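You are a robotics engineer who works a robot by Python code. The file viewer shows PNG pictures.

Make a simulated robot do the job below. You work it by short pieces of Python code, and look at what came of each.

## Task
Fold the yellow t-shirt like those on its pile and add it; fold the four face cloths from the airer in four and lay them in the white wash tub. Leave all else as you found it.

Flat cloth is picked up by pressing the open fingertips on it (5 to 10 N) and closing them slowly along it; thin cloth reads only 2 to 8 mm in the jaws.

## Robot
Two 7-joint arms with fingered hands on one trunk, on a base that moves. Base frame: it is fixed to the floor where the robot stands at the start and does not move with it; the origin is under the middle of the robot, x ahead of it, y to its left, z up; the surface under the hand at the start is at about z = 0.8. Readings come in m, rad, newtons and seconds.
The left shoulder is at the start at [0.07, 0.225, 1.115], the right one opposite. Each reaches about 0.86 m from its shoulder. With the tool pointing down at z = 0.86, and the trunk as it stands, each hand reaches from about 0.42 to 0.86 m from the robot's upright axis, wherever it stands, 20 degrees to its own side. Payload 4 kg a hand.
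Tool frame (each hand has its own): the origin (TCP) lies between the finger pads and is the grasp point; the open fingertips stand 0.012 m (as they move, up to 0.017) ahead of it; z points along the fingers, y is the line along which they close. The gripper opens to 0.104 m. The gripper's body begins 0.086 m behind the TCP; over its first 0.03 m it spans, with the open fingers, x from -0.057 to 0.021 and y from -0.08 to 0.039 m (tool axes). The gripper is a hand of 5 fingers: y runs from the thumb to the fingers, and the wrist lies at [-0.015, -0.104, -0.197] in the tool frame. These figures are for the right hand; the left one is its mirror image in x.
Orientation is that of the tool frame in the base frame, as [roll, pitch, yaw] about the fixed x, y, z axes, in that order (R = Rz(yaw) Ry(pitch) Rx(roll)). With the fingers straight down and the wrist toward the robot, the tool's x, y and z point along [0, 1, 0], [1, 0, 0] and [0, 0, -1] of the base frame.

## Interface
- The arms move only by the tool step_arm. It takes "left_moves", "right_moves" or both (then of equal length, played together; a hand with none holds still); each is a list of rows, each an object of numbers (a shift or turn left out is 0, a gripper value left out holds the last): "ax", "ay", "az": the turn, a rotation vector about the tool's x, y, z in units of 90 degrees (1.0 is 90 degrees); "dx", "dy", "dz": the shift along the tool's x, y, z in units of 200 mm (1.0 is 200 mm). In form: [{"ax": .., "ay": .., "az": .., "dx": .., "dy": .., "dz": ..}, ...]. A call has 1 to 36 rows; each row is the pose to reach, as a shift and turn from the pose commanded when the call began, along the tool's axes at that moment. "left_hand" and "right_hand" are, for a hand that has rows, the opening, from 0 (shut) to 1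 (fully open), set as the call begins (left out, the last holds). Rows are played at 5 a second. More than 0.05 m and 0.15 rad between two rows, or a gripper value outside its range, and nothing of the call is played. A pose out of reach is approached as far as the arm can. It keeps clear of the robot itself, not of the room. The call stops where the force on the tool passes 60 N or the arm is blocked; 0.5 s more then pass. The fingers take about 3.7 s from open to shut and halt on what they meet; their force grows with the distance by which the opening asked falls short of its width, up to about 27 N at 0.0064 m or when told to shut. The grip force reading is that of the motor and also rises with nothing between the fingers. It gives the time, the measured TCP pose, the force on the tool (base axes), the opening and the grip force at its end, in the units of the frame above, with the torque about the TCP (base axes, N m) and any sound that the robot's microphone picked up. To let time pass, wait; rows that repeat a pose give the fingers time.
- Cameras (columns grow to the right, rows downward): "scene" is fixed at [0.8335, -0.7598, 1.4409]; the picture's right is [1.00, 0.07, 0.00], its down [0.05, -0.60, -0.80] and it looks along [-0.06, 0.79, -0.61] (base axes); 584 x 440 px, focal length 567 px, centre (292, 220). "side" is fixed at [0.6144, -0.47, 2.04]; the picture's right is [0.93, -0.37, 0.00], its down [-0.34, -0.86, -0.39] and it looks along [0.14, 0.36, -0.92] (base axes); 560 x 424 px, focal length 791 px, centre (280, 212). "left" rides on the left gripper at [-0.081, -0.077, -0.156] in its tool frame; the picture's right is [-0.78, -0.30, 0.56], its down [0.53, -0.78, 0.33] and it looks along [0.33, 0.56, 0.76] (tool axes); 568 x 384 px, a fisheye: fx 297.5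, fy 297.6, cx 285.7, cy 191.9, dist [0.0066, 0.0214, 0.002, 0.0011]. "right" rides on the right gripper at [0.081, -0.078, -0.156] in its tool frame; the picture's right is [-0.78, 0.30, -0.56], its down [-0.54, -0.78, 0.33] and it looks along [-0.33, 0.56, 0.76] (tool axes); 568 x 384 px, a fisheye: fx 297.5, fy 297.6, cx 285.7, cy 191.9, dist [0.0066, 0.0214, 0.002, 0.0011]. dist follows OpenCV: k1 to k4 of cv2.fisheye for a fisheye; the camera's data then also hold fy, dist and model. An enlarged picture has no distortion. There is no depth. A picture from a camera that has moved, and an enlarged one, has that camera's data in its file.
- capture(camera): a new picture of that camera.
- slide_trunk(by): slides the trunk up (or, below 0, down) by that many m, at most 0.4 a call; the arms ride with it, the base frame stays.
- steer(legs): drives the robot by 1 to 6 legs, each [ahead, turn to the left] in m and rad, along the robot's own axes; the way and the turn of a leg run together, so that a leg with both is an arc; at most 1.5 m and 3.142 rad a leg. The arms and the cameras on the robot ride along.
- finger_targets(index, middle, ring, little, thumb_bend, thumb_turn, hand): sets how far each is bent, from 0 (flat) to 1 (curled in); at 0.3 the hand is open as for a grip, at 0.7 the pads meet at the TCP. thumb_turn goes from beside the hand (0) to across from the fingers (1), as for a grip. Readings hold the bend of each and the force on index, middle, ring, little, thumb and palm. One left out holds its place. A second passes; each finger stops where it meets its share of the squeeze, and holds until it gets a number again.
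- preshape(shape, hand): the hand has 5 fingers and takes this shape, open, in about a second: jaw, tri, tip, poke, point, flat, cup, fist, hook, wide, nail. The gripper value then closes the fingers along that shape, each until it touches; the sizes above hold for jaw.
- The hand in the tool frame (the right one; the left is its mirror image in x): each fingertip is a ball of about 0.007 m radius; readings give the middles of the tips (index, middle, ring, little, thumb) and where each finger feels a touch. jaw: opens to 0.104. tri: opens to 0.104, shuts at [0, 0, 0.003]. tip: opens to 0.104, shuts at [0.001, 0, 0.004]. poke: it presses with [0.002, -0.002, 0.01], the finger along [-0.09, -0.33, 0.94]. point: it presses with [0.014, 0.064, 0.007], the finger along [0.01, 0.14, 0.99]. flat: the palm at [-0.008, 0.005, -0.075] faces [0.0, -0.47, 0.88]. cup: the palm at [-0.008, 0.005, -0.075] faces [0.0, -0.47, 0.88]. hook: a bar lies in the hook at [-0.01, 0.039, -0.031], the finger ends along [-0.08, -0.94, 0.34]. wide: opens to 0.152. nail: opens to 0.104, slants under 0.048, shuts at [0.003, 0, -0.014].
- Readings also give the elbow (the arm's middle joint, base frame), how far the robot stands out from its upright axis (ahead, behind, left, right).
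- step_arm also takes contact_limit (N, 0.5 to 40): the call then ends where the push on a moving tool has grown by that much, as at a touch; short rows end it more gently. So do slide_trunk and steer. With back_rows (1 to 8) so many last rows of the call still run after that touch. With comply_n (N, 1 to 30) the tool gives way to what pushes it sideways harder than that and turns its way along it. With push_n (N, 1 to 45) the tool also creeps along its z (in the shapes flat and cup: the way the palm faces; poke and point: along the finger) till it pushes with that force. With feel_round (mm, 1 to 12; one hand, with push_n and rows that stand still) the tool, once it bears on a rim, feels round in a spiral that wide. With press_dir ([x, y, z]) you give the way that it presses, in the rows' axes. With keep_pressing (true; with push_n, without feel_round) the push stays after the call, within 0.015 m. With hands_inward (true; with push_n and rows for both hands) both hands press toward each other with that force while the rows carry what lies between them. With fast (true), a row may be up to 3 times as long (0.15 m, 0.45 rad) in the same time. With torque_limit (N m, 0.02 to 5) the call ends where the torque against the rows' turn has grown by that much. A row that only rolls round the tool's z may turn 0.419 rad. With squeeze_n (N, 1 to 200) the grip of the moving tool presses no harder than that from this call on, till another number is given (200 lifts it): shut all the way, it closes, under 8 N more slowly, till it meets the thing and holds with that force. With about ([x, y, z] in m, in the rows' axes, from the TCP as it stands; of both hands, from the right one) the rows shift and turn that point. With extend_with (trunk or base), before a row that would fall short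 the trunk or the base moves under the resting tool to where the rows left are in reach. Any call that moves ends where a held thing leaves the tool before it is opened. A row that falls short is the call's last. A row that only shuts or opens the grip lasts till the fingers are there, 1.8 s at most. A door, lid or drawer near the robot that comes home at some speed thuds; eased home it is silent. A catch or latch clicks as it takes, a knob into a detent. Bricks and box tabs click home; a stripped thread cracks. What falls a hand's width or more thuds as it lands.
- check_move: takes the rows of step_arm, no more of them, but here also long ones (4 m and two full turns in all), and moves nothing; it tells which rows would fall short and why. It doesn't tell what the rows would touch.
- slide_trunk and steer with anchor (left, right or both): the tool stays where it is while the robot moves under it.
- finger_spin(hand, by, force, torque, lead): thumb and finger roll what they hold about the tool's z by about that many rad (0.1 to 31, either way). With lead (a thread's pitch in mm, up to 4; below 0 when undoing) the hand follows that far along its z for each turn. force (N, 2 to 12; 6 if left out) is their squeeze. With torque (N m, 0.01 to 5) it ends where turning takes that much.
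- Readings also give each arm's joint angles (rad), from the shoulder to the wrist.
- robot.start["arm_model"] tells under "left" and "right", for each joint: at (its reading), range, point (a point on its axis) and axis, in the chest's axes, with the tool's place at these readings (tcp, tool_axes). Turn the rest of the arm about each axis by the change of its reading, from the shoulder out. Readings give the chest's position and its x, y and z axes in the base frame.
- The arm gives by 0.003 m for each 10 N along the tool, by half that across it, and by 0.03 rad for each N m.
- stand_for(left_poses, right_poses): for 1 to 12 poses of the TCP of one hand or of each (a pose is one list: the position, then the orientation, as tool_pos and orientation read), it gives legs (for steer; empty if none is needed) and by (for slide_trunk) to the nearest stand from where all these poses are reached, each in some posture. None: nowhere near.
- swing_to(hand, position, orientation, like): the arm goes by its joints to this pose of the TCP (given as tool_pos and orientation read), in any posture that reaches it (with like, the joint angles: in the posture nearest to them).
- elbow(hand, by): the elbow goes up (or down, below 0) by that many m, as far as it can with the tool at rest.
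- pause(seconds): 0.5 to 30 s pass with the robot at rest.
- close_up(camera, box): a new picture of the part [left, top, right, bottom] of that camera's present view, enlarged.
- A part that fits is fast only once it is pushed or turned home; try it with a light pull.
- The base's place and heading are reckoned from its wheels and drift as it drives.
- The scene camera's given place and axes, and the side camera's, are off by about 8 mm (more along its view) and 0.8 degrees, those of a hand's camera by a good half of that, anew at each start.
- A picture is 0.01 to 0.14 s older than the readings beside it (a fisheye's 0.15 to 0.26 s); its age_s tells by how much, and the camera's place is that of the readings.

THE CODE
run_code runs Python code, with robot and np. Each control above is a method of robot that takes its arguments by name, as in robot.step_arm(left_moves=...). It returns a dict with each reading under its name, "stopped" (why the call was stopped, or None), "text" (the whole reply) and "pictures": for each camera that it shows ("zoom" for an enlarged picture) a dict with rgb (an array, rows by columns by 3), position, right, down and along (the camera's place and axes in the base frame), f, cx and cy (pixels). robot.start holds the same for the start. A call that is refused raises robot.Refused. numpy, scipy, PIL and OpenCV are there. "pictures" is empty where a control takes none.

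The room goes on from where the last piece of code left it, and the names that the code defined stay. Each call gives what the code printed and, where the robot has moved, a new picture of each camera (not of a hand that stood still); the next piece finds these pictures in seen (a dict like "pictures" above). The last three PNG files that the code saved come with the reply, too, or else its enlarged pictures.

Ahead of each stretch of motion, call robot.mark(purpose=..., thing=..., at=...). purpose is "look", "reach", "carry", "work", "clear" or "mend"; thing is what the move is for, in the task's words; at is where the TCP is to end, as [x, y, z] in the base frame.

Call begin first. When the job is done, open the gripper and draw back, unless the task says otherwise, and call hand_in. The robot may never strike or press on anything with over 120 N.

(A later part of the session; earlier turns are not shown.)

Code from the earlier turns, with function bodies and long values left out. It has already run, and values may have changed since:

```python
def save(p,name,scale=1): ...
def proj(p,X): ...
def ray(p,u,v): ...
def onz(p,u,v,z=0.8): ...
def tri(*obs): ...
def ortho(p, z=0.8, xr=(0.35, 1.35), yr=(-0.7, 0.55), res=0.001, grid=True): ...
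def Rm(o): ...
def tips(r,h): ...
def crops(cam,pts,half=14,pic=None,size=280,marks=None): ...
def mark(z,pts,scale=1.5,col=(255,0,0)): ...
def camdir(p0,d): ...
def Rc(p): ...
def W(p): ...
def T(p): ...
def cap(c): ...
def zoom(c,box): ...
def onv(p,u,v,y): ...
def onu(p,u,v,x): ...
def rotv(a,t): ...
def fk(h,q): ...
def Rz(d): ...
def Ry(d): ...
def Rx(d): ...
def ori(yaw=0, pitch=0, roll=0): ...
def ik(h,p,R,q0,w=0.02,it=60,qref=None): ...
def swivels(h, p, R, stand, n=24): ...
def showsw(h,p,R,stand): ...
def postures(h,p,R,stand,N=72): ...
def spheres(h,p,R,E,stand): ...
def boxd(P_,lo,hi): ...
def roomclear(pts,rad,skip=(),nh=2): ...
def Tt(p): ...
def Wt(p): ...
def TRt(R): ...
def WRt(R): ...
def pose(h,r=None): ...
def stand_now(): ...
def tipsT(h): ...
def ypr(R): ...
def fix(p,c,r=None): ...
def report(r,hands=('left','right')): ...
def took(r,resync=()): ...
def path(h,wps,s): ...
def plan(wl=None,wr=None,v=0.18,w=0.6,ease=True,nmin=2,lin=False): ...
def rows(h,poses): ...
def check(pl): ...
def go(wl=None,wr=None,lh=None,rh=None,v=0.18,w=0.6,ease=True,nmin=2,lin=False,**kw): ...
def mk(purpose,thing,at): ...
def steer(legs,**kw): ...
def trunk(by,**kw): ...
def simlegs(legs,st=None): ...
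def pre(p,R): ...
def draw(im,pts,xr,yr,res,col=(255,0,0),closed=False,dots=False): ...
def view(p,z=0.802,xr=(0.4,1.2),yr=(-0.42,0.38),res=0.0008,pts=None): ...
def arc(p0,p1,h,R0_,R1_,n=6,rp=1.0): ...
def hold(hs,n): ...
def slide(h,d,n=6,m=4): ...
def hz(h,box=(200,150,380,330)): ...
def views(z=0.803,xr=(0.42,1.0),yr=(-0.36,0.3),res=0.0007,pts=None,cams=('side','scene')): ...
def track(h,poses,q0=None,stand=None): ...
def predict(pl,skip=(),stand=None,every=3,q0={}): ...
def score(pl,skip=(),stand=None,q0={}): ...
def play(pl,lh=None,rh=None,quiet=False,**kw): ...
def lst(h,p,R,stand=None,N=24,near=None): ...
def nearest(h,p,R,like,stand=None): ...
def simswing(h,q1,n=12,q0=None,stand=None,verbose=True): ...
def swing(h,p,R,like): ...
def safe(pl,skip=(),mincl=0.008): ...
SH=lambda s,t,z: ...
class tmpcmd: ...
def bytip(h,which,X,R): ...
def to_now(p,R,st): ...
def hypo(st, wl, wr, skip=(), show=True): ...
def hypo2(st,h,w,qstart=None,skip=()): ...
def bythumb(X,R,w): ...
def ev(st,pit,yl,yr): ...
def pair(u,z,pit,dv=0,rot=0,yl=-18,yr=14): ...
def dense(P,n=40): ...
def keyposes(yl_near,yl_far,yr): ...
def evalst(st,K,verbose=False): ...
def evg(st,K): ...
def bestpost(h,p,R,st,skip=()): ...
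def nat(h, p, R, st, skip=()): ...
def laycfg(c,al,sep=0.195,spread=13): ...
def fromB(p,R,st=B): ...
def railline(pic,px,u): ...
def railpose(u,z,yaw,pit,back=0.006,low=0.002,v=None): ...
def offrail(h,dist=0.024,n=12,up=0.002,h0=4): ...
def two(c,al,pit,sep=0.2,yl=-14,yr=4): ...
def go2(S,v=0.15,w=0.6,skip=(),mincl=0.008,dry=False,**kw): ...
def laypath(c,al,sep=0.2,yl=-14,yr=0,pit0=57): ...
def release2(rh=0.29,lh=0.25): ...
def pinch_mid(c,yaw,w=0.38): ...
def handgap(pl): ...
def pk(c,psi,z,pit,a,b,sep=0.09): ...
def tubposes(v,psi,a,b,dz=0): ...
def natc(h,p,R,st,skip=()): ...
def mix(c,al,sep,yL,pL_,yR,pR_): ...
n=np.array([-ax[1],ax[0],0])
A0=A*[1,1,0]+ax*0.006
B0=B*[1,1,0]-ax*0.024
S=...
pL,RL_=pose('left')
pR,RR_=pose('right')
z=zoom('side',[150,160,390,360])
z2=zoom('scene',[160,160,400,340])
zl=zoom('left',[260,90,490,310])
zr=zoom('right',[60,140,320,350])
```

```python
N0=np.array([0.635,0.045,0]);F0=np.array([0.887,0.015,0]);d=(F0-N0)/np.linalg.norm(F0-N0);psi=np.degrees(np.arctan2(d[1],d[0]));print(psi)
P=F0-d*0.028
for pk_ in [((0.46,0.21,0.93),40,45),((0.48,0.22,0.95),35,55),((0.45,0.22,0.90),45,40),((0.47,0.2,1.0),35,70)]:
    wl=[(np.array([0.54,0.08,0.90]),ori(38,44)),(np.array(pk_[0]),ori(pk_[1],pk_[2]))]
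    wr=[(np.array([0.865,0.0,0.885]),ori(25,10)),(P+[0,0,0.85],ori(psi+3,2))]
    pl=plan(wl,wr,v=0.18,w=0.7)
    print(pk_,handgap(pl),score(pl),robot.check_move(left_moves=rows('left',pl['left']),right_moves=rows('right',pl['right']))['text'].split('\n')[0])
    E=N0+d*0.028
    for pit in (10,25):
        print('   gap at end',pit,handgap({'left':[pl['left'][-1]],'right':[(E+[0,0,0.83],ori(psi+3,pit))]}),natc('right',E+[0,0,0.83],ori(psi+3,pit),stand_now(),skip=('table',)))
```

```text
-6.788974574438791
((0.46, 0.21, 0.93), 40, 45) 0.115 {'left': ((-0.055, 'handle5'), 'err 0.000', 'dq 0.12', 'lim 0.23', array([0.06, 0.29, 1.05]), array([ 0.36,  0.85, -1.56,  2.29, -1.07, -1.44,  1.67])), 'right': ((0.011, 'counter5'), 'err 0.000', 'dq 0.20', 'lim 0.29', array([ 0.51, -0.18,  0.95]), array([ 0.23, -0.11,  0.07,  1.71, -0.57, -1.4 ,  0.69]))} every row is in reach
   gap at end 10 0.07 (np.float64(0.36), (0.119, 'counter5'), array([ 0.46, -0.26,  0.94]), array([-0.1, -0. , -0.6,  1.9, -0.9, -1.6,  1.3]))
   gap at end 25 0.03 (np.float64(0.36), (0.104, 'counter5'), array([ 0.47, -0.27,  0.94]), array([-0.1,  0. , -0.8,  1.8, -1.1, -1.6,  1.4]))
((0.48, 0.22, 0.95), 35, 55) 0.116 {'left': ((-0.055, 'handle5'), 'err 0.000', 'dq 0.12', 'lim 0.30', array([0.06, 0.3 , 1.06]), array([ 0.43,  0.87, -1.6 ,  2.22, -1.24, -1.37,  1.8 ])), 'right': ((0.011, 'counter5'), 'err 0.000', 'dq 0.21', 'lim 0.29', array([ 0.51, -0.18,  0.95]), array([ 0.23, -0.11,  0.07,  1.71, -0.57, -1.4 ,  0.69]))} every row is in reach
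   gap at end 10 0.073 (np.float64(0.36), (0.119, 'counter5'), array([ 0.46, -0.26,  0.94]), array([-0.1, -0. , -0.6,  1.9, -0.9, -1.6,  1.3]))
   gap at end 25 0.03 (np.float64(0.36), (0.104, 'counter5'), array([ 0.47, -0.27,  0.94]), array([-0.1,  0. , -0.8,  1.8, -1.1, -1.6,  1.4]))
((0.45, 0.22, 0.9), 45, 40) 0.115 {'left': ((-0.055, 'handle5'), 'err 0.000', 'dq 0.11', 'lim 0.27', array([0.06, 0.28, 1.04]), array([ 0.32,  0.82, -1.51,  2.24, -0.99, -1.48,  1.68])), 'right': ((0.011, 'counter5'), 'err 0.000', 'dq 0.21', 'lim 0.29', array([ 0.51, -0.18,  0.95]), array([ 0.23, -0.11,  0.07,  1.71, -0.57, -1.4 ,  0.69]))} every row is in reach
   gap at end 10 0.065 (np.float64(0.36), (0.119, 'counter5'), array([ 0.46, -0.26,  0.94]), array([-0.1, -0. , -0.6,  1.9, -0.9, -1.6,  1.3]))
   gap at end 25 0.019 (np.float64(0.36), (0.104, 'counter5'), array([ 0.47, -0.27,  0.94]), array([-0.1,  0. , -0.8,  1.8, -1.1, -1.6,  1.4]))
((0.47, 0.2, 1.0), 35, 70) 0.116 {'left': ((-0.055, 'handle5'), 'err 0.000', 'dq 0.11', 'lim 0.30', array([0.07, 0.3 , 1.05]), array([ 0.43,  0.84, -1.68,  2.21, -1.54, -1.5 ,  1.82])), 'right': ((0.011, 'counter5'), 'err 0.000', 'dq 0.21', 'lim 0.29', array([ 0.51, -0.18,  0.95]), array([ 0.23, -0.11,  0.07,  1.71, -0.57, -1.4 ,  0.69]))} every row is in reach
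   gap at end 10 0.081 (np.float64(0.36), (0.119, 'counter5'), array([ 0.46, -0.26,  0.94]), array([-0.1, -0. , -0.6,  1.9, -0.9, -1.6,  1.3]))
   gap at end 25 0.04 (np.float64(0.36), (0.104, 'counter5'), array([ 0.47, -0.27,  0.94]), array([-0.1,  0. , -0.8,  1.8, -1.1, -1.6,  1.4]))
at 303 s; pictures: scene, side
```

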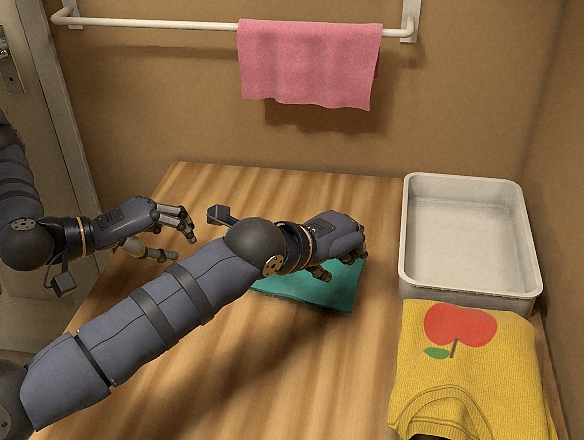

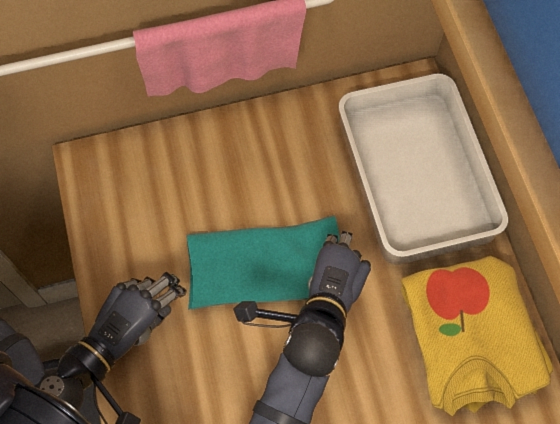

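```python
for yaw,pit in [(57,70),(50,70),(57,80),(45,75),(65,75)]:
    g,R=railpose(0.665,1.415,yaw,pit,v=0.276)
    pre=g-R[:,2]*0.09
    wl=[(np.array([0.62,0.03,0.98]),ori(42,62)),(np.array([0.625,0.12,1.19]),ori((yaw+45)/2,85)),(pre,R),(g,R)]
    pl=plan(wl,None,v=0.2,w=0.7)
    print(yaw,pit,pre.round(3),score(pl),robot.check_move(left_moves=rows('left',pl['left']))['text'].split('\n')[0])
    print('   nat',natc('left',pre,R,stand_now()),natc('left',g,R,stand_now()))
predict(pl,every=2)
```

```text
57 70 [0.615 0.2   1.446] {'left': ((0.003, 'rail5'), 'err 0.000', 'dq 0.15', 'lim 0.10', array([0.42, 0.21, 1.12]), array([ 1.04, -0.16, -0.68,  1.98, -0.79, -1.49,  0.5 ]))} every row is in reach
   nat (np.float64(0.18), (0.014, 'rail5'), array([0.44, 0.22, 1.18]), array([ 1.2, -0.2, -0.8,  2.1, -0.8, -1.8,  0.5])) (np.float64(0.35), (-0.019, 'rail5'), array([0.4 , 0.27, 1.17]), array([ 1.2,  0. , -0.8,  2. ,  2.5,  1.7, -2.4]))
50 70 [0.607 0.206 1.446] {'left': ((-0.02, 'rail5'), 'err 0.000', 'dq 0.15', 'lim 0.20', array([0.4 , 0.23, 1.12]), array([ 1.05, -0.08, -0.66,  2.05, -0.62, -1.45,  0.52]))} every row is in reach
   nat (np.float64(0.07), (-0.026, 'rail26'), array([0.39, 0.3 , 1.24]), array([ 1.4,  0.1, -0.9,  2.2, -0.4, -1.9,  0.7])) (np.float64(0.41), (-0.017, 'rail5'), array([0.38, 0.29, 1.17]), array([ 1.2,  0.1, -0.8,  2. , -0.5, -1.6,  0.7]))
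57 80 [0.613 0.196 1.43 ] {'left': ((-0.03, 'rail5'), 'err 0.000', 'dq 0.13', 'lim 0.24', array([0.39, 0.25, 1.11]), array([ 1.03, -0.03, -0.8 ,  1.99, -0.87, -1.39,  0.68]))} every row is in reach
   nat (np.float64(0.27), (-0.021, 'rail5'), array([0.41, 0.25, 1.16]), array([ 1.2, -0.1, -1. ,  2.2, -0.9, -1.7,  0.6])) (np.float64(0.47), (-0.034, 'rail5'), array([0.38, 0.29, 1.15]), array([ 1.2,  0.1, -0.9,  2. , -0.8, -1.5,  0.8]))
45 75 [0.599 0.21  1.438] {'left': ((-0.054, 'rail5'), 'err 0.000', 'dq 0.14', 'lim 0.19', array([0.37, 0.27, 1.12]), array([ 1.05,  0.06, -0.71,  2.1 , -0.54, -1.36,  0.65]))} every row is in reach
   nat (np.float64(0.21), (-0.005, 'rail5'), array([0.38, 0.29, 1.18]), array([ 1.3,  0.1, -0.9,  2.3, -0.5, -1.7,  0.7])) (np.float64(0.42), (-0.055, 'rail5'), array([0.37, 0.28, 1.12]), array([ 1.1,  0.1, -0.7,  2.1, -0.5, -1.4,  0.7]))
65 75 [0.626 0.191 1.438] {'left': ((0.008, 'rail5'), 'err 0.000', 'dq 0.13', 'lim 0.08', array([0.42, 0.21, 1.12]), array([ 1.04, -0.18, -0.75,  1.89, -1.  , -1.48,  0.57]))} every row is in reach
   nat (np.float64(0.17), (0.017, 'rail5'), array([0.44, 0.21, 1.18]), array([ 1.2, -0.2, -0.9,  2. ,  2.2,  1.8, -2.6])) (np.float64(0.33), (-0.02, 'rail5'), array([0.4 , 0.26, 1.17]), array([ 1.2, -0. , -0.9,  1.9, -0.8, -1.7,  0.7]))
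left 1 [ 0.61  -0.007  0.897] elbow [0.24 0.11 0.95] q [ 0.27  0.01 -1.64  1.67 -1.2  -1.59  1.5 ] err 0.0 0.0 (0.109, 'table13')
left 3 [0.619 0.022 0.961] elbow [0.25 0.13 0.96] q [ 0.35  0.02 -1.65  1.74 -1.33 -1.64  1.45] err 0.0 0.0 (0.097, 'handle4')
left 5 [0.622 0.051 1.026] elbow [0.27 0.15 0.97] q [ 0.43  0.03 -1.62  1.82 -1.41 -1.68  1.35] err 0.0 0.0 (0.084, 'handle5')
left 7 [0.624 0.08  1.091] elbow [0.29 0.17 0.98] q [ 0.52  0.03 -1.57  1.9  -1.46 -1.69  1.23] err 0.0 0.0 (0.077, 'handle5')
left 9 [0.625 0.108 1.157] elbow [0.31 0.19 1.  ] q [ 0.61  0.03 -1.5   1.95 -1.49 -1.68  1.13] err 0.0 0.0 (0.066, 'rail4')
left 11 [0.625 0.13  1.227] elbow [0.33 0.2  1.02] q [ 0.71 -0.   -1.39  2.03 -1.44 -1.66  0.97] err 0.0 0.0 (0.052, 'rail4')
left 13 [0.625 0.147 1.316] elbow [0.38 0.19 1.06] q [ 0.83 -0.13 -1.2   2.09 -1.29 -1.65  0.71] err 0.0 0.0 (0.045, 'rail5')
left 15 [0.625 0.163 1.397] elbow [0.43 0.17 1.1 ] q [ 0.98 -0.27 -1.    2.05 -1.17 -1.66  0.5 ] err 0.0 0.0 (0.044, 'rail5')
left 17 [0.626 0.187 1.437] elbow [0.45 0.17 1.14] q [ 1.08 -0.32 -0.86  1.99 -1.1  -1.66  0.41] err 0.0 0.0 (0.047, 'rail5')
left 19 [0.647 0.241 1.428] elbow [0.43 0.19 1.13] q [ 1.06 -0.23 -0.78  1.94 -1.02 -1.55  0.5 ] err 0.0 0.0 (0.021, 'rail5')
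left 21 [0.662 0.27  1.415] elbow [0.42 0.21 1.12] q [ 1.04 -0.18 -0.75  1.89 -1.   -1.48  0.57] err 0.0 0.0 (0.008, 'rail5')
at 303 s; pictures: scene, side
```

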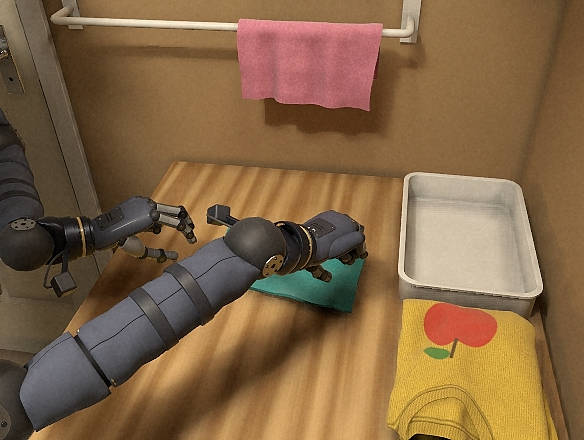

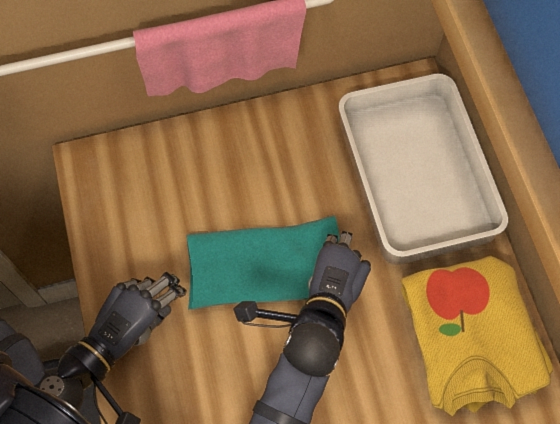

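```python
E=N0+d*0.028
for p,yaw,pit in [((0.56,0.26,0.88),35,50),((0.55,0.25,0.90),45,55),((0.58,0.26,0.90),35,55),((0.53,0.24,0.90),45,60)]:
    p=np.array(p);R=ori(yaw,pit);o=nat('left',p,R,stand_now());print(p,yaw,pit,o)
    print('   gap',[handgap({'left':[(p,R)],'right':[(E+[0,0,0.83],ori(psi+3,pt))]}) for pt in (0,10,20)])
    pl=plan([(p,R)],None,v=0.18);print('   rows',score(pl))
```

```text
[0.56 0.26 0.88] 35 50 (np.float64(0.56), (0.066, 'wall15'), array([0.08, 0.05, 0.95]), array([-0.3,  0.2, -0.4,  1.9, -1.4, -0.3,  1.4]))
   gap [np.float64(0.081), np.float64(0.048), np.float64(0.017)]
   rows {'left': ((-0.055, 'handle5'), 'err 0.000', 'dq 0.10', 'lim 0.42', array([0.12, 0.29, 1.04]), array([ 0.5 ,  0.69, -1.5 ,  1.87, -1.07, -1.18,  1.88]))}
[0.55 0.25 0.9 ] 45 55 (np.float64(0.57), (0.09, 'wall15'), array([0.08, 0.05, 0.95]), array([-0.3,  0.2, -0.6,  1.9, -1.6, -0.6,  1.6]))
   gap [np.float64(0.058), np.float64(0.025), np.float64(-0.007)]
   rows {'left': ((-0.055, 'handle5'), 'err 0.000', 'dq 0.10', 'lim 0.42', array([0.13, 0.27, 1.01]), array([ 0.44,  0.59, -1.49,  1.88, -1.15, -1.41,  1.8 ]))}
[0.58 0.26 0.9 ] 35 55 (np.float64(0.54), (0.069, 'wall15'), array([0.09, 0.05, 0.95]), array([-0.2,  0.1, -0.4,  1.8, -1.6, -0.3,  1.7]))
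   gap [np.float64(0.067), np.float64(0.036), np.float64(0.008)]
   rows {'left': ((-0.055, 'handle5'), 'err 0.000', 'dq 0.09', 'lim 0.42', array([0.14, 0.29, 1.03]), array([ 0.53,  0.65, -1.51,  1.84, -1.13, -1.2 ,  1.9 ]))}
[0.53 0.24 0.9 ] 45 60 (np.float64(0.53), (0.085, 'table16'), array([0.06, 0.02, 0.96]), array([-0.4,  0.1, -0.5,  1.9, -2. , -0.6,  1.9]))
   gap [np.float64(0.08), np.float64(0.044), np.float64(0.008)]
   rows {'left': ((-0.055, 'handle5'), 'err 0.000', 'dq 0.10', 'lim 0.42', array([0.13, 0.27, 1.01]), array([ 0.41,  0.61, -1.55,  1.86, -1.28, -1.49,  1.86]))}
at 303 s; pictures: none, as the robot has not moved
```

```python
def flippath(N0,F0,ins=0.028,yaw=None,pit=10,zend=0.835):
    d=(F0-N0)/np.linalg.norm(F0-N0);psi=np.degrees(np.arctan2(d[1],d[0])) if yaw is None else yaw
    P=F0-d*ins;E=N0+d*ins;M=(P+E)/2;r=np.linalg.norm(P-E)/2
    return [(M+d*r*cx+[0,0,zz],ori(psi,pt)) for cx,zz,pt in[(0.78,0.858,1),(0.25,0.89,pit*0.4),(-0.35,0.89,pit*0.8),(-0.85,0.86,pit),(-1,zend,pit)]]
FP=flippath(N0,F0,yaw=psi+5)
def gapall(lp,E_l,rs):
    st=stand_now();b,rb=spheres('left',lp[0],lp[1],E_l,st);g=[]
    for p,R in rs:
        o=natc('right',p,R,st,skip=('table',));a,ra=spheres('right',p,R,o[2],st)
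        g.append(round((np.linalg.norm(a[:,None]-b[None],axis=2)-ra[:,None]-rb[None]).min(),3))
    return g
rs=FP+[(np.array([0.70,0.04,0.95]),ori(3,10)),(np.array([0.8,0.05,1.0]),ori(10,18))]
for p,yaw,pit in [((0.56,0.26,0.88),35,50),((0.61,0.16,1.22),55,88),((0.60,0.19,1.25),55,85),((0.56,0.2,1.2),60,85)]:
    p=np.array(p);R=ori(yaw,pit);o=nat('left',p,R,stand_now());print(p,o);print('   ',gapall((p,R),o[2],rs))
o=nat('left',np.array([0.56,0.26,0.88]),ori(35,50),stand_now())
q1,_=nearest('left',np.array([0.56,0.26,0.88]),ori(35,50),np.array([-0.1,0.2,-0.8,1.9,-1.4,-0.7,1.5]));print(q1.round(2));simswing('left',q1,8)
```

```text
[0.56 0.26 0.88] (np.float64(0.56), (0.066, 'wall15'), array([0.08, 0.05, 0.95]), array([-0.3,  0.2, -0.4,  1.9, -1.4, -0.3,  1.4]))
    [np.float64(0.208), np.float64(0.185), np.float64(0.132), np.float64(0.08), np.float64(0.054), np.float64(0.146), np.float64(0.199)]
[0.61 0.16 1.22] (np.float64(0.43), (0.04, 'rail4'), array([0.29, 0.22, 1.01]), array([ 0.7,  0.1, -1.4,  2.1, -1.5, -1.5,  1.1]))
    [np.float64(0.093), np.float64(0.04), np.float64(0.017), np.float64(0.017), np.float64(0.031), np.float64(-0.025), np.float64(-0.016)]
[0.6  0.19 1.25] (np.float64(0.32), (0.038, 'handle5'), array([0.28, 0.22, 1.01]), array([ 0.6,  0.2, -1.2,  2.2, -1.4, -1.4,  1. ]))
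    [np.float64(0.133), np.float64(0.072), np.float64(0.048), np.float64(0.055), np.float64(0.069), np.float64(-0.009), np.float64(0.007)]
[0.56 0.2  1.2 ] (np.float64(0.31), (0.075, 'handle5'), array([0.21, 0.15, 0.95]), array([ 0.3,  0.1, -1.1,  2.2, -1.7, -1.2,  1.1]))
    [np.float64(0.12), np.float64(0.06), np.float64(0.01), np.float64(0.031), np.float64(0.04), np.float64(-0.053), np.float64(0.025)]
[-0.11  0.42 -0.69  1.87 -1.31 -0.6   1.59]
0.0 [ 0.605 -0.019  0.871] cam [ 0.53 -0.18  0.93] E [0.23 0.1  0.95] (0.061, 'table18')
0.12 [0.612 0.009 0.867] cam [ 0.53 -0.15  0.94] E [0.21 0.11 0.95] (0.058, 'table18')
0.25 [0.616 0.041 0.864] cam [ 0.54 -0.12  0.93] E [0.19 0.11 0.94] (0.054, 'table18')
0.38 [0.616 0.076 0.862] cam [ 0.54 -0.08  0.93] E [0.17 0.12 0.94] (0.052, 'table18')
0.5 [0.612 0.113 0.861] cam [ 0.53 -0.05  0.93] E [0.15 0.12 0.94] (0.05, 'table18')
0.62 [0.604 0.151 0.863] cam [ 0.52 -0.01  0.93] E [0.13 0.12 0.95] (0.05, 'table18')
0.75 [0.592 0.188 0.866] cam [0.51 0.03 0.92] E [0.11 0.13 0.95] (0.051, 'table18')
0.88 [0.577 0.225 0.872] cam [0.49 0.06 0.92] E [0.08 0.13 0.96] (0.055, 'table18')
1.0 [0.56 0.26 0.88] cam [0.47 0.1  0.92] E [0.06 0.14 0.96] (0.044, 'wall17')
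at 303 s; pictures: none, as the robot has not moved
```

```python
LPARK=(np.array([0.56,0.255,0.885]),ori(37,50))
q1,_=nearest('left',*LPARK,np.array([-0.25,0.2,-0.45,1.9,-1.4,-0.35,1.4]));print(q1.round(2),simswing('left',q1,8,verbose=False))
mk('clear','teal face cloth',LPARK[0])
r=swing('left',*LPARK,q1)
P=F0-d*0.028
mk('reach','teal face cloth',P+[0,0,0.822])
pl=plan(None,[(np.array([0.862,-0.002,0.878]),ori(25,10)),(P+[0,0,0.848],ori(psi+3,1))],v=0.15,w=0.8)
r=play(safe(pl,mincl=0.008),rh=0.27)
z=zoom('side',[150,160,390,360]);save(z['rgb'],'a.png',2)
```

```text
[-0.27  0.16 -0.44  1.89 -1.38 -0.36  1.41] (0.05, 'wall17')
t 305.6 stopped: None stand [ 0.265 -0.149 43.457  1.27 ]
  left [0.5596 0.2559 0.8851] ypr [37.  50.   0.1] F [-0.2  1.1  1.7] w 0.0253 gf 0.0 ff [0.0, 0.0, 0.1, 0.0, 0.0, 0.0] elbow [0.078 0.051 0.95 ] q [-0.26  0.17 -0.45  1.89 -1.38 -0.37  1.42]
{'right': ((0.013, 'counter5'), 'err 0.000', 'dq 0.19', 'lim 0.28', array([ 0.51, -0.17,  0.96]), array([ 0.23, -0.12,  0.09,  1.7 , -0.56, -1.4 ,  0.67]))}
t 308.2 stopped: None stand [ 0.265 -0.148 43.457  1.27 ]
  right [0.8594 0.0188 0.8483] ypr [-4.   1.1  0. ] F [-1.1  0.5 -1.2] w 0.0278 gf 0.1 ff [0.1, 0.1, 0.0, 0.0, 0.0, 0.1] elbow [ 0.586 -0.24   0.962] q [ 0.26  0.2  -0.22  1.7  -0.31 -1.55  0.99]
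  extra {"right joints allow a turn about the tool's z of": [2.618, -4.014]}
at 308 s; pictures: scene, right, left, side, a.png
```

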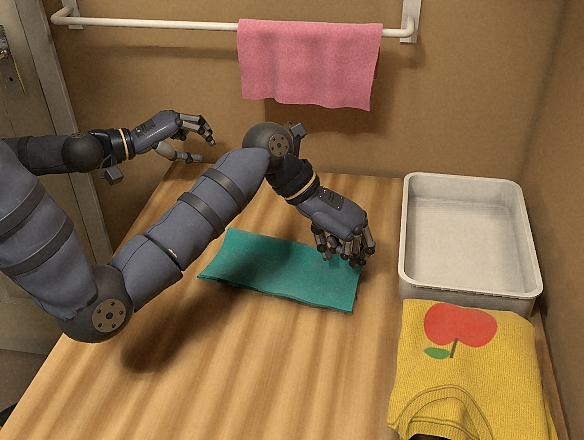

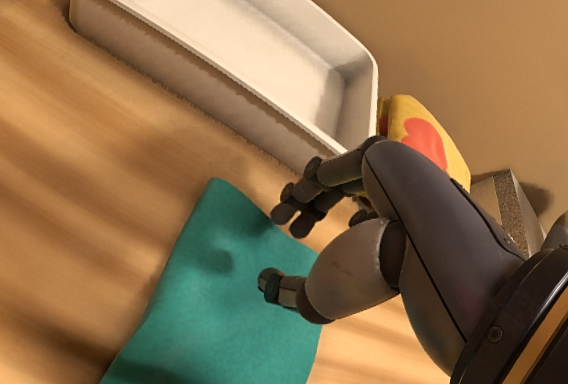

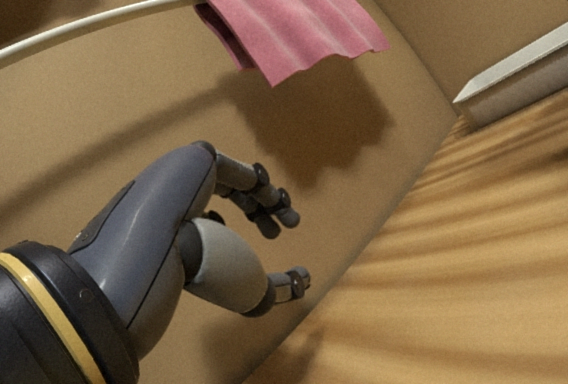

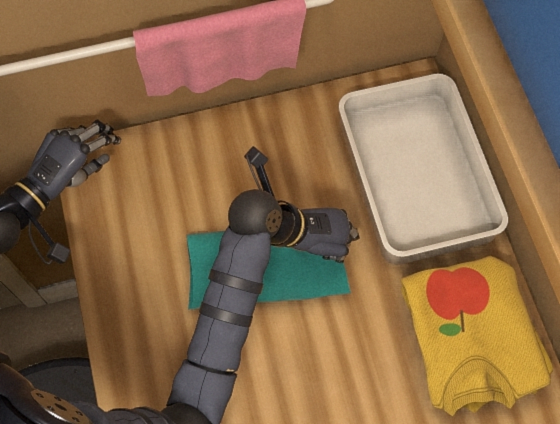

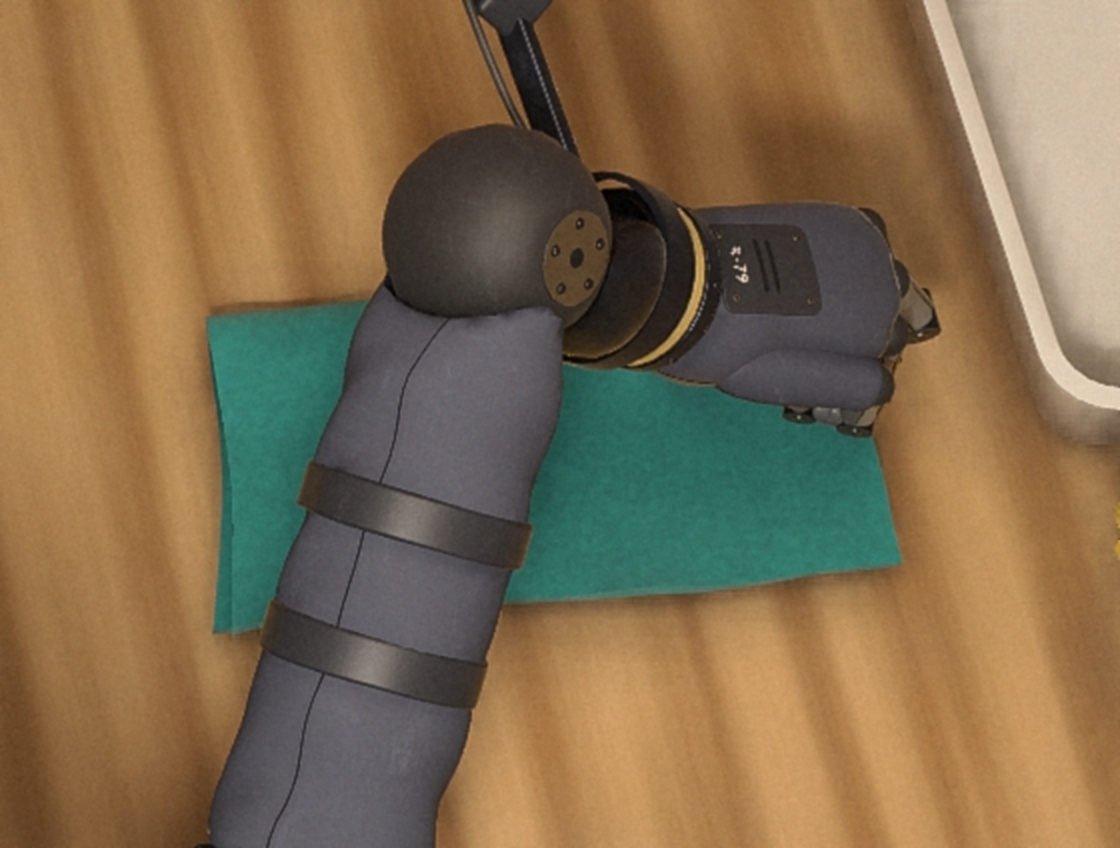

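```python
cr=cap('right')
print(tipsT('right').round(3))
print('corner',tri((z,901/2,564/2),(z2,932/2,745/2)))
for x,y in [(214,178),(245,197),(270,217),(300,245),(321,258)]: print(onz(cr,x,y,0.811).round(3))
im=view(cr,0.811,(0.76,0.96),(-0.09,0.11),0.00025,pts=tipsT('right')[[0,1,4]]);save(im,'a.png',1)
```

```text
[[ 0.881  0.027  0.845]
 [ 0.88   0.009  0.845]
 [ 0.849 -0.006  0.903]
 [ 0.847 -0.017  0.91 ]
 [ 0.838  0.02   0.845]]
corner (array([ 0.88054292, -0.05909679,  0.80647604]), [0.0003, 0.0003])
[0.901 0.072 0.811]
[0.9   0.045 0.811]
[0.895 0.02  0.811]
[ 0.886 -0.013  0.811]
[ 0.884 -0.037  0.811]
at 308 s; pictures: a.png
```

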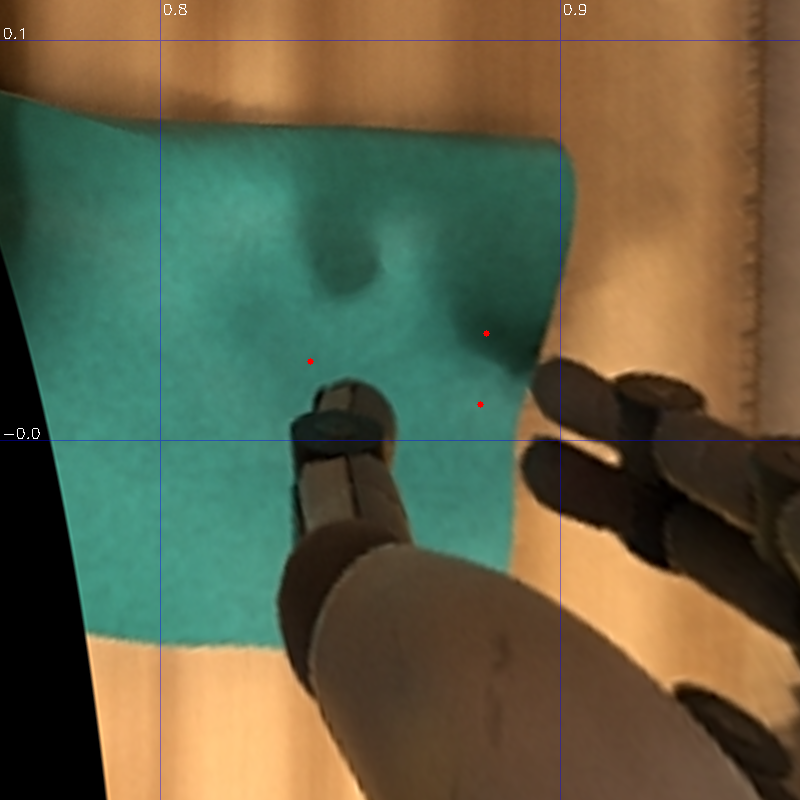

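```python
def tpinch(h,p,R,sq=10,pn=7,v=0.06,n=8):
    go(*(([(p,R)],None) if h=='left' else (None,[(p,R)])),v=v,quiet=True,nmin=3)
    r=play(hold([h],6),push_n=pn,quiet=True);print('pressed',pose(h)[0].round(4),r[h+'_wrist_force'],r['stopped'])
    return play(hold([h],n),push_n=pn,squeeze_n=sq,**{h[0]+'h':0})
P=np.array([0.861,0.016,0.823])
r=tpinch('right',P,ori(-5,1))
F1=P*[1,1,0]+d*0.030
FP=flippath(N0,F1,ins=0.030,yaw=-4,pit=10)
mk('work','teal face cloth',FP[-1][0])
r=go(None,FP[:1],v=0.08)
z2=zoom('scene',[190,170,410,340]);save(z2['rgb'],'b.png',2)
```

```text
pressed [0.8617 0.0165 0.817 ] [0.2, 0.2, 6.0] None
t 314.0 stopped: None stand [ 0.264 -0.148 43.457  1.27 ]
  right [0.8621 0.0172 0.8173] ypr [-5.2  1.3  0.3] F [0.3 0.6 6.3] w 0.0 gf 10.5 ff [0.0, 0.0, 0.1, 0.0, 0.1, 0.1] elbow [ 0.586 -0.246  0.961] q [ 0.24  0.22 -0.24  1.62 -0.32 -1.47  1.07]
  extra {'left_mean force': [0.38, 1.36, 1.87], 'right_mean force': [0.45, -0.14, 6.81], "right joints allow a turn about the tool's z of": [2.269, -4.014]}
t 315.2 stopped: None stand [ 0.265 -0.149 43.457  1.27 ]
  right [0.839  0.0185 0.8584] ypr [-4.4  1.1  0.2] F [-0.   0.3 -1.7] w 0.0 gf 9.7 ff [0.1, 0.0, 0.1, 0.0, 0.0, 0.0] elbow [ 0.582 -0.245  0.959] q [ 0.23  0.21 -0.25  1.78 -0.32 -1.61  1.01]
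  extra {"right joints allow a turn about the tool's z of": [1.222, -4.363]}
at 315 s; pictures: scene, right, side, b.png
```

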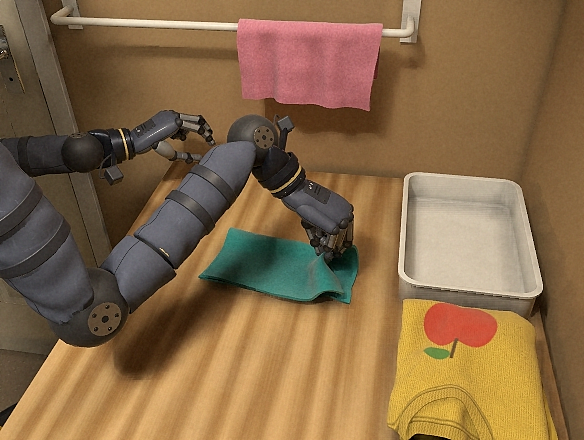

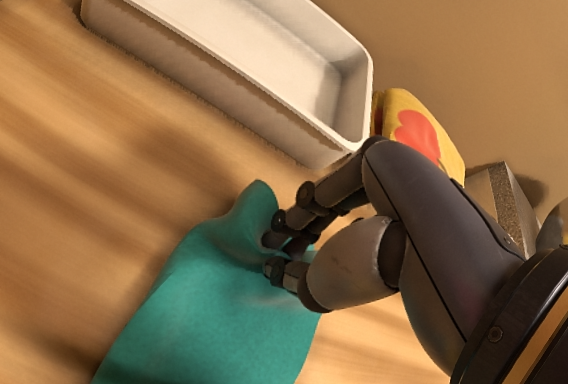

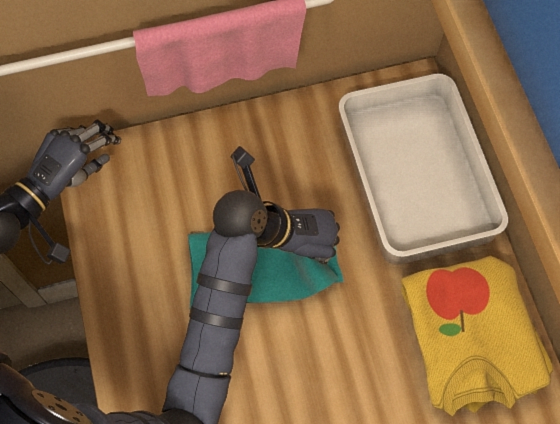

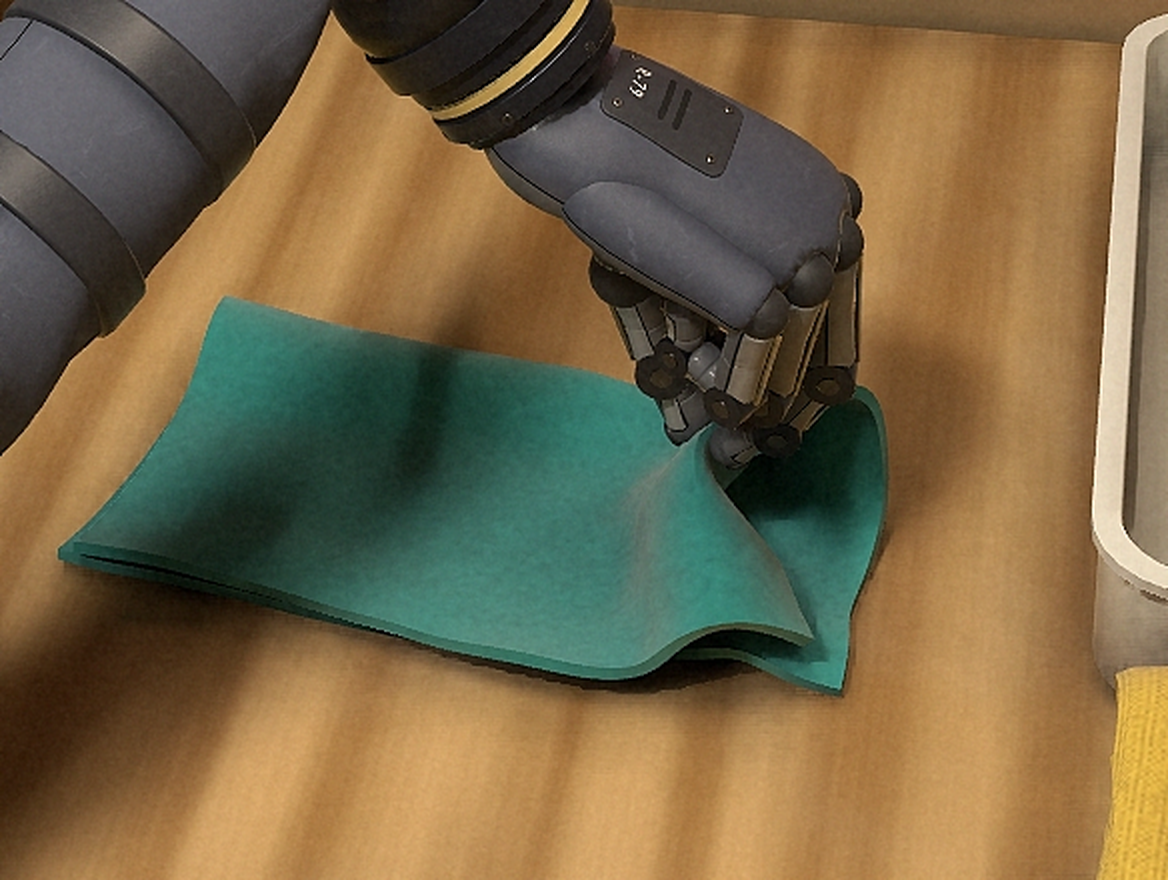

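```python
mk('mend','teal face cloth',(0.866,0.028,0.826))
go(None,[(np.array([0.858,0.025,0.840]),ori(-5,0)),(np.array([0.866,0.028,0.826]),ori(-5,-2))],v=0.08,quiet=True)
r=play(hold(['right'],4),rh=0.43,quiet=True)
r=go(None,[(np.array([0.870,0.024,0.848]),ori(-5,-7))],v=0.08)
z2=zoom('scene',[190,170,410,340]);save(z2['rgb'],'b.png',2)
cr=cap('right');print(tipsT('right').round(3))
im=view(cr,0.811,(0.76,0.96),(-0.09,0.11),0.00025,pts=tipsT('right')[[0,1,4]]);save(im,'a.png',1)
```

```text
t 319.1 stopped: None stand [ 0.265 -0.148 43.457  1.27 ]
  right [0.8699 0.024  0.8483] ypr [-5.2 -6.9  0. ] F [ 0.9  2.2 -2.1] w 0.0444 gf 0.0 ff [0.1, 0.0, 0.0, 0.0, 0.1, 0.0] elbow [ 0.607 -0.221  0.972] q [ 0.35  0.2  -0.16  1.6  -0.18 -1.61  0.94]
  extra {"right joints allow a turn about the tool's z of": [1.92, -2.967]}
[[ 0.899  0.031  0.841]
 [ 0.897  0.013  0.84 ]
 [ 0.867 -0.001  0.903]
 [ 0.866 -0.012  0.911]
 [ 0.839  0.027  0.849]]
at 319 s; pictures: scene, right, side, b.png, a.png
```

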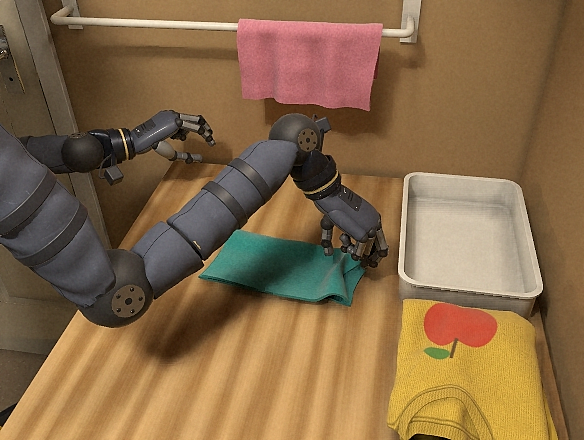

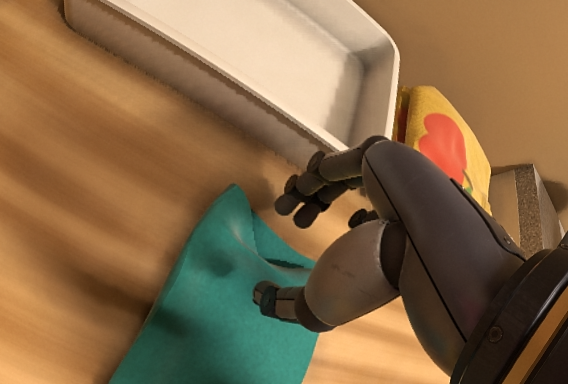

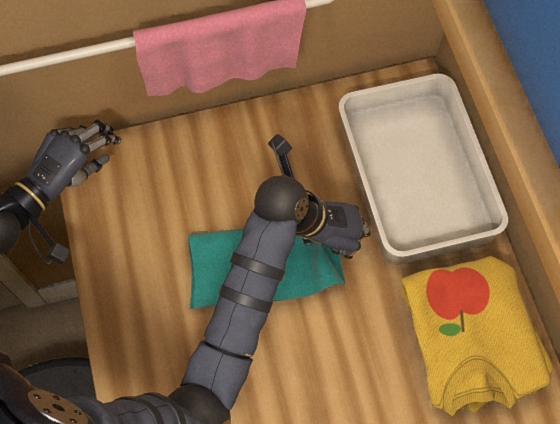

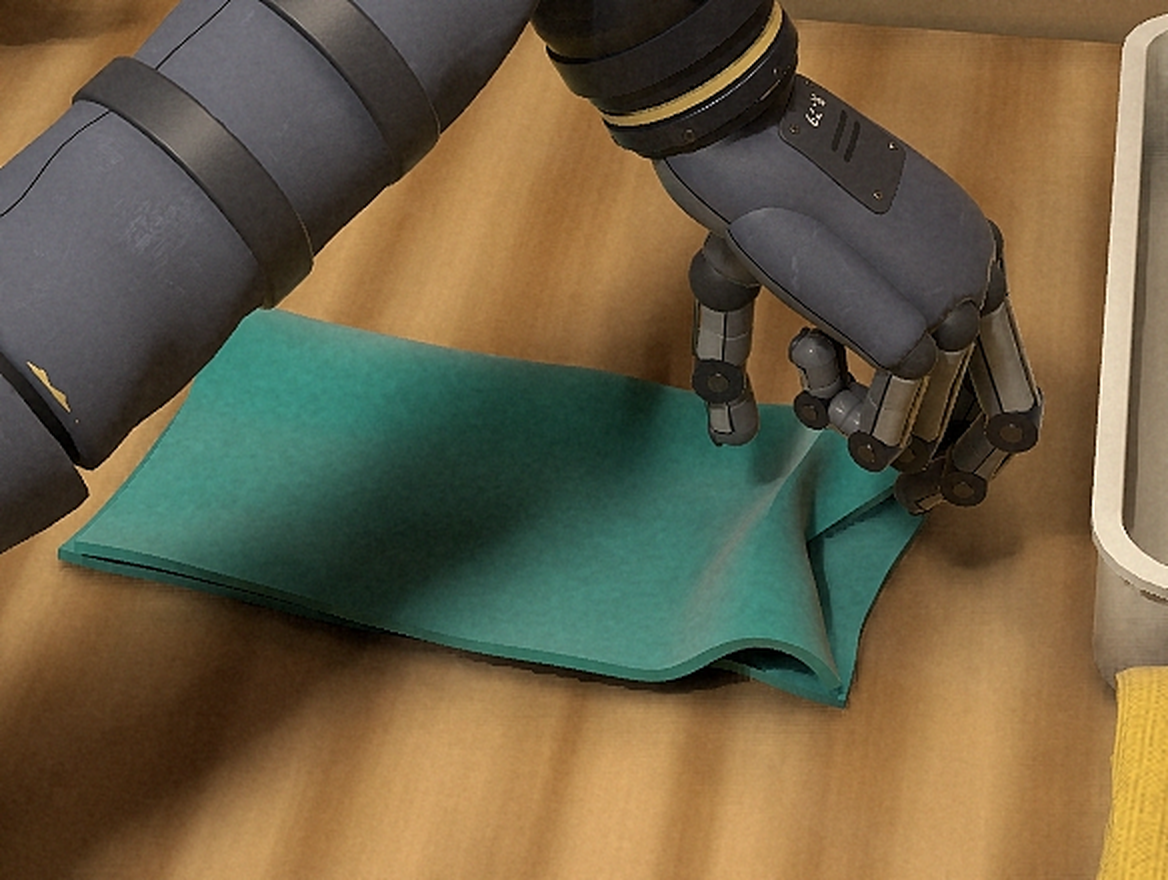

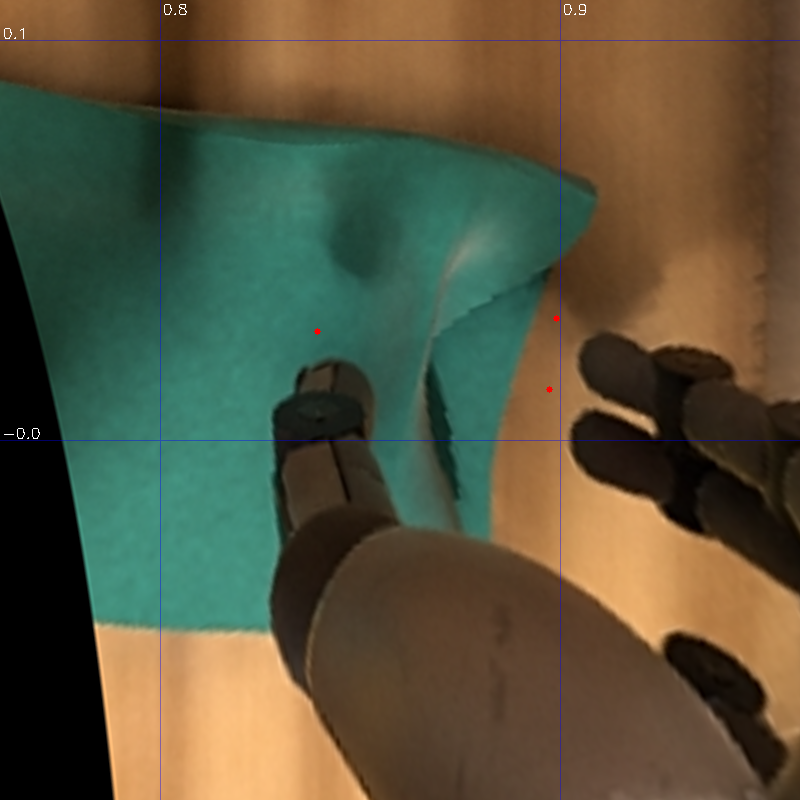

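```python
mk('reach','teal face cloth',(0.875,0.021,0.815))
P=np.array([0.875,0.021,0.820])
r=tpinch('right',P,ori(-7,-6),n=10)
print(tipsT('right').round(4))
mk('work','teal face cloth',(0.67,0.04,0.835))
r=go(None,[(np.array([0.850,0.023,0.858]),ori(-5,-3))],v=0.08)
z2=zoom('scene',[190,170,410,340]);save(z2['rgb'],'b.png',2)
```

```text
pressed [0.8745 0.0214 0.8142] [0.1, 0.6, 6.5] None
t 325.9 stopped: None stand [ 0.263 -0.149 43.457  1.27 ]
  right [0.8729 0.0218 0.8133] ypr [-7.  -6.3  0.4] F [0.7 0.7 6.9] w 0.0016 gf 10.2 ff [0.1, 0.0, 0.0, 0.0, 0.0, 0.1] elbow [ 0.598 -0.223  0.968] q [ 0.32  0.19 -0.16  1.52 -0.22 -1.51  1.  ]
  extra {'left_mean force': [0.58, 0.93, 2.09], 'right_mean force': [0.03, 0.58, 6.39], "right joints allow a turn about the tool's z of": [1.571, -2.793]}
[[ 0.8738  0.0302  0.8106]
 [ 0.8723  0.0133  0.8087]
 [ 0.8736 -0.0044  0.8793]
 [ 0.8705 -0.0162  0.8842]
 [ 0.8538  0.0244  0.8126]]
t 327.1 stopped: None stand [ 0.265 -0.149 43.457  1.269]
  right [0.8505 0.022  0.8575] ypr [-5.4 -3.3  0.3] F [-1.1  1.5 -2.6] w 0.0 gf 10.6 ff [0.0, 0.1, 0.1, 0.0, 0.0, 0.0] elbow [ 0.603 -0.239  0.968] q [ 0.3   0.24 -0.25  1.71 -0.21 -1.65  1.03]
  extra {"right joints allow a turn about the tool's z of": [2.443, -4.014]}
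at 327 s; pictures: scene, right, side, b.png
```

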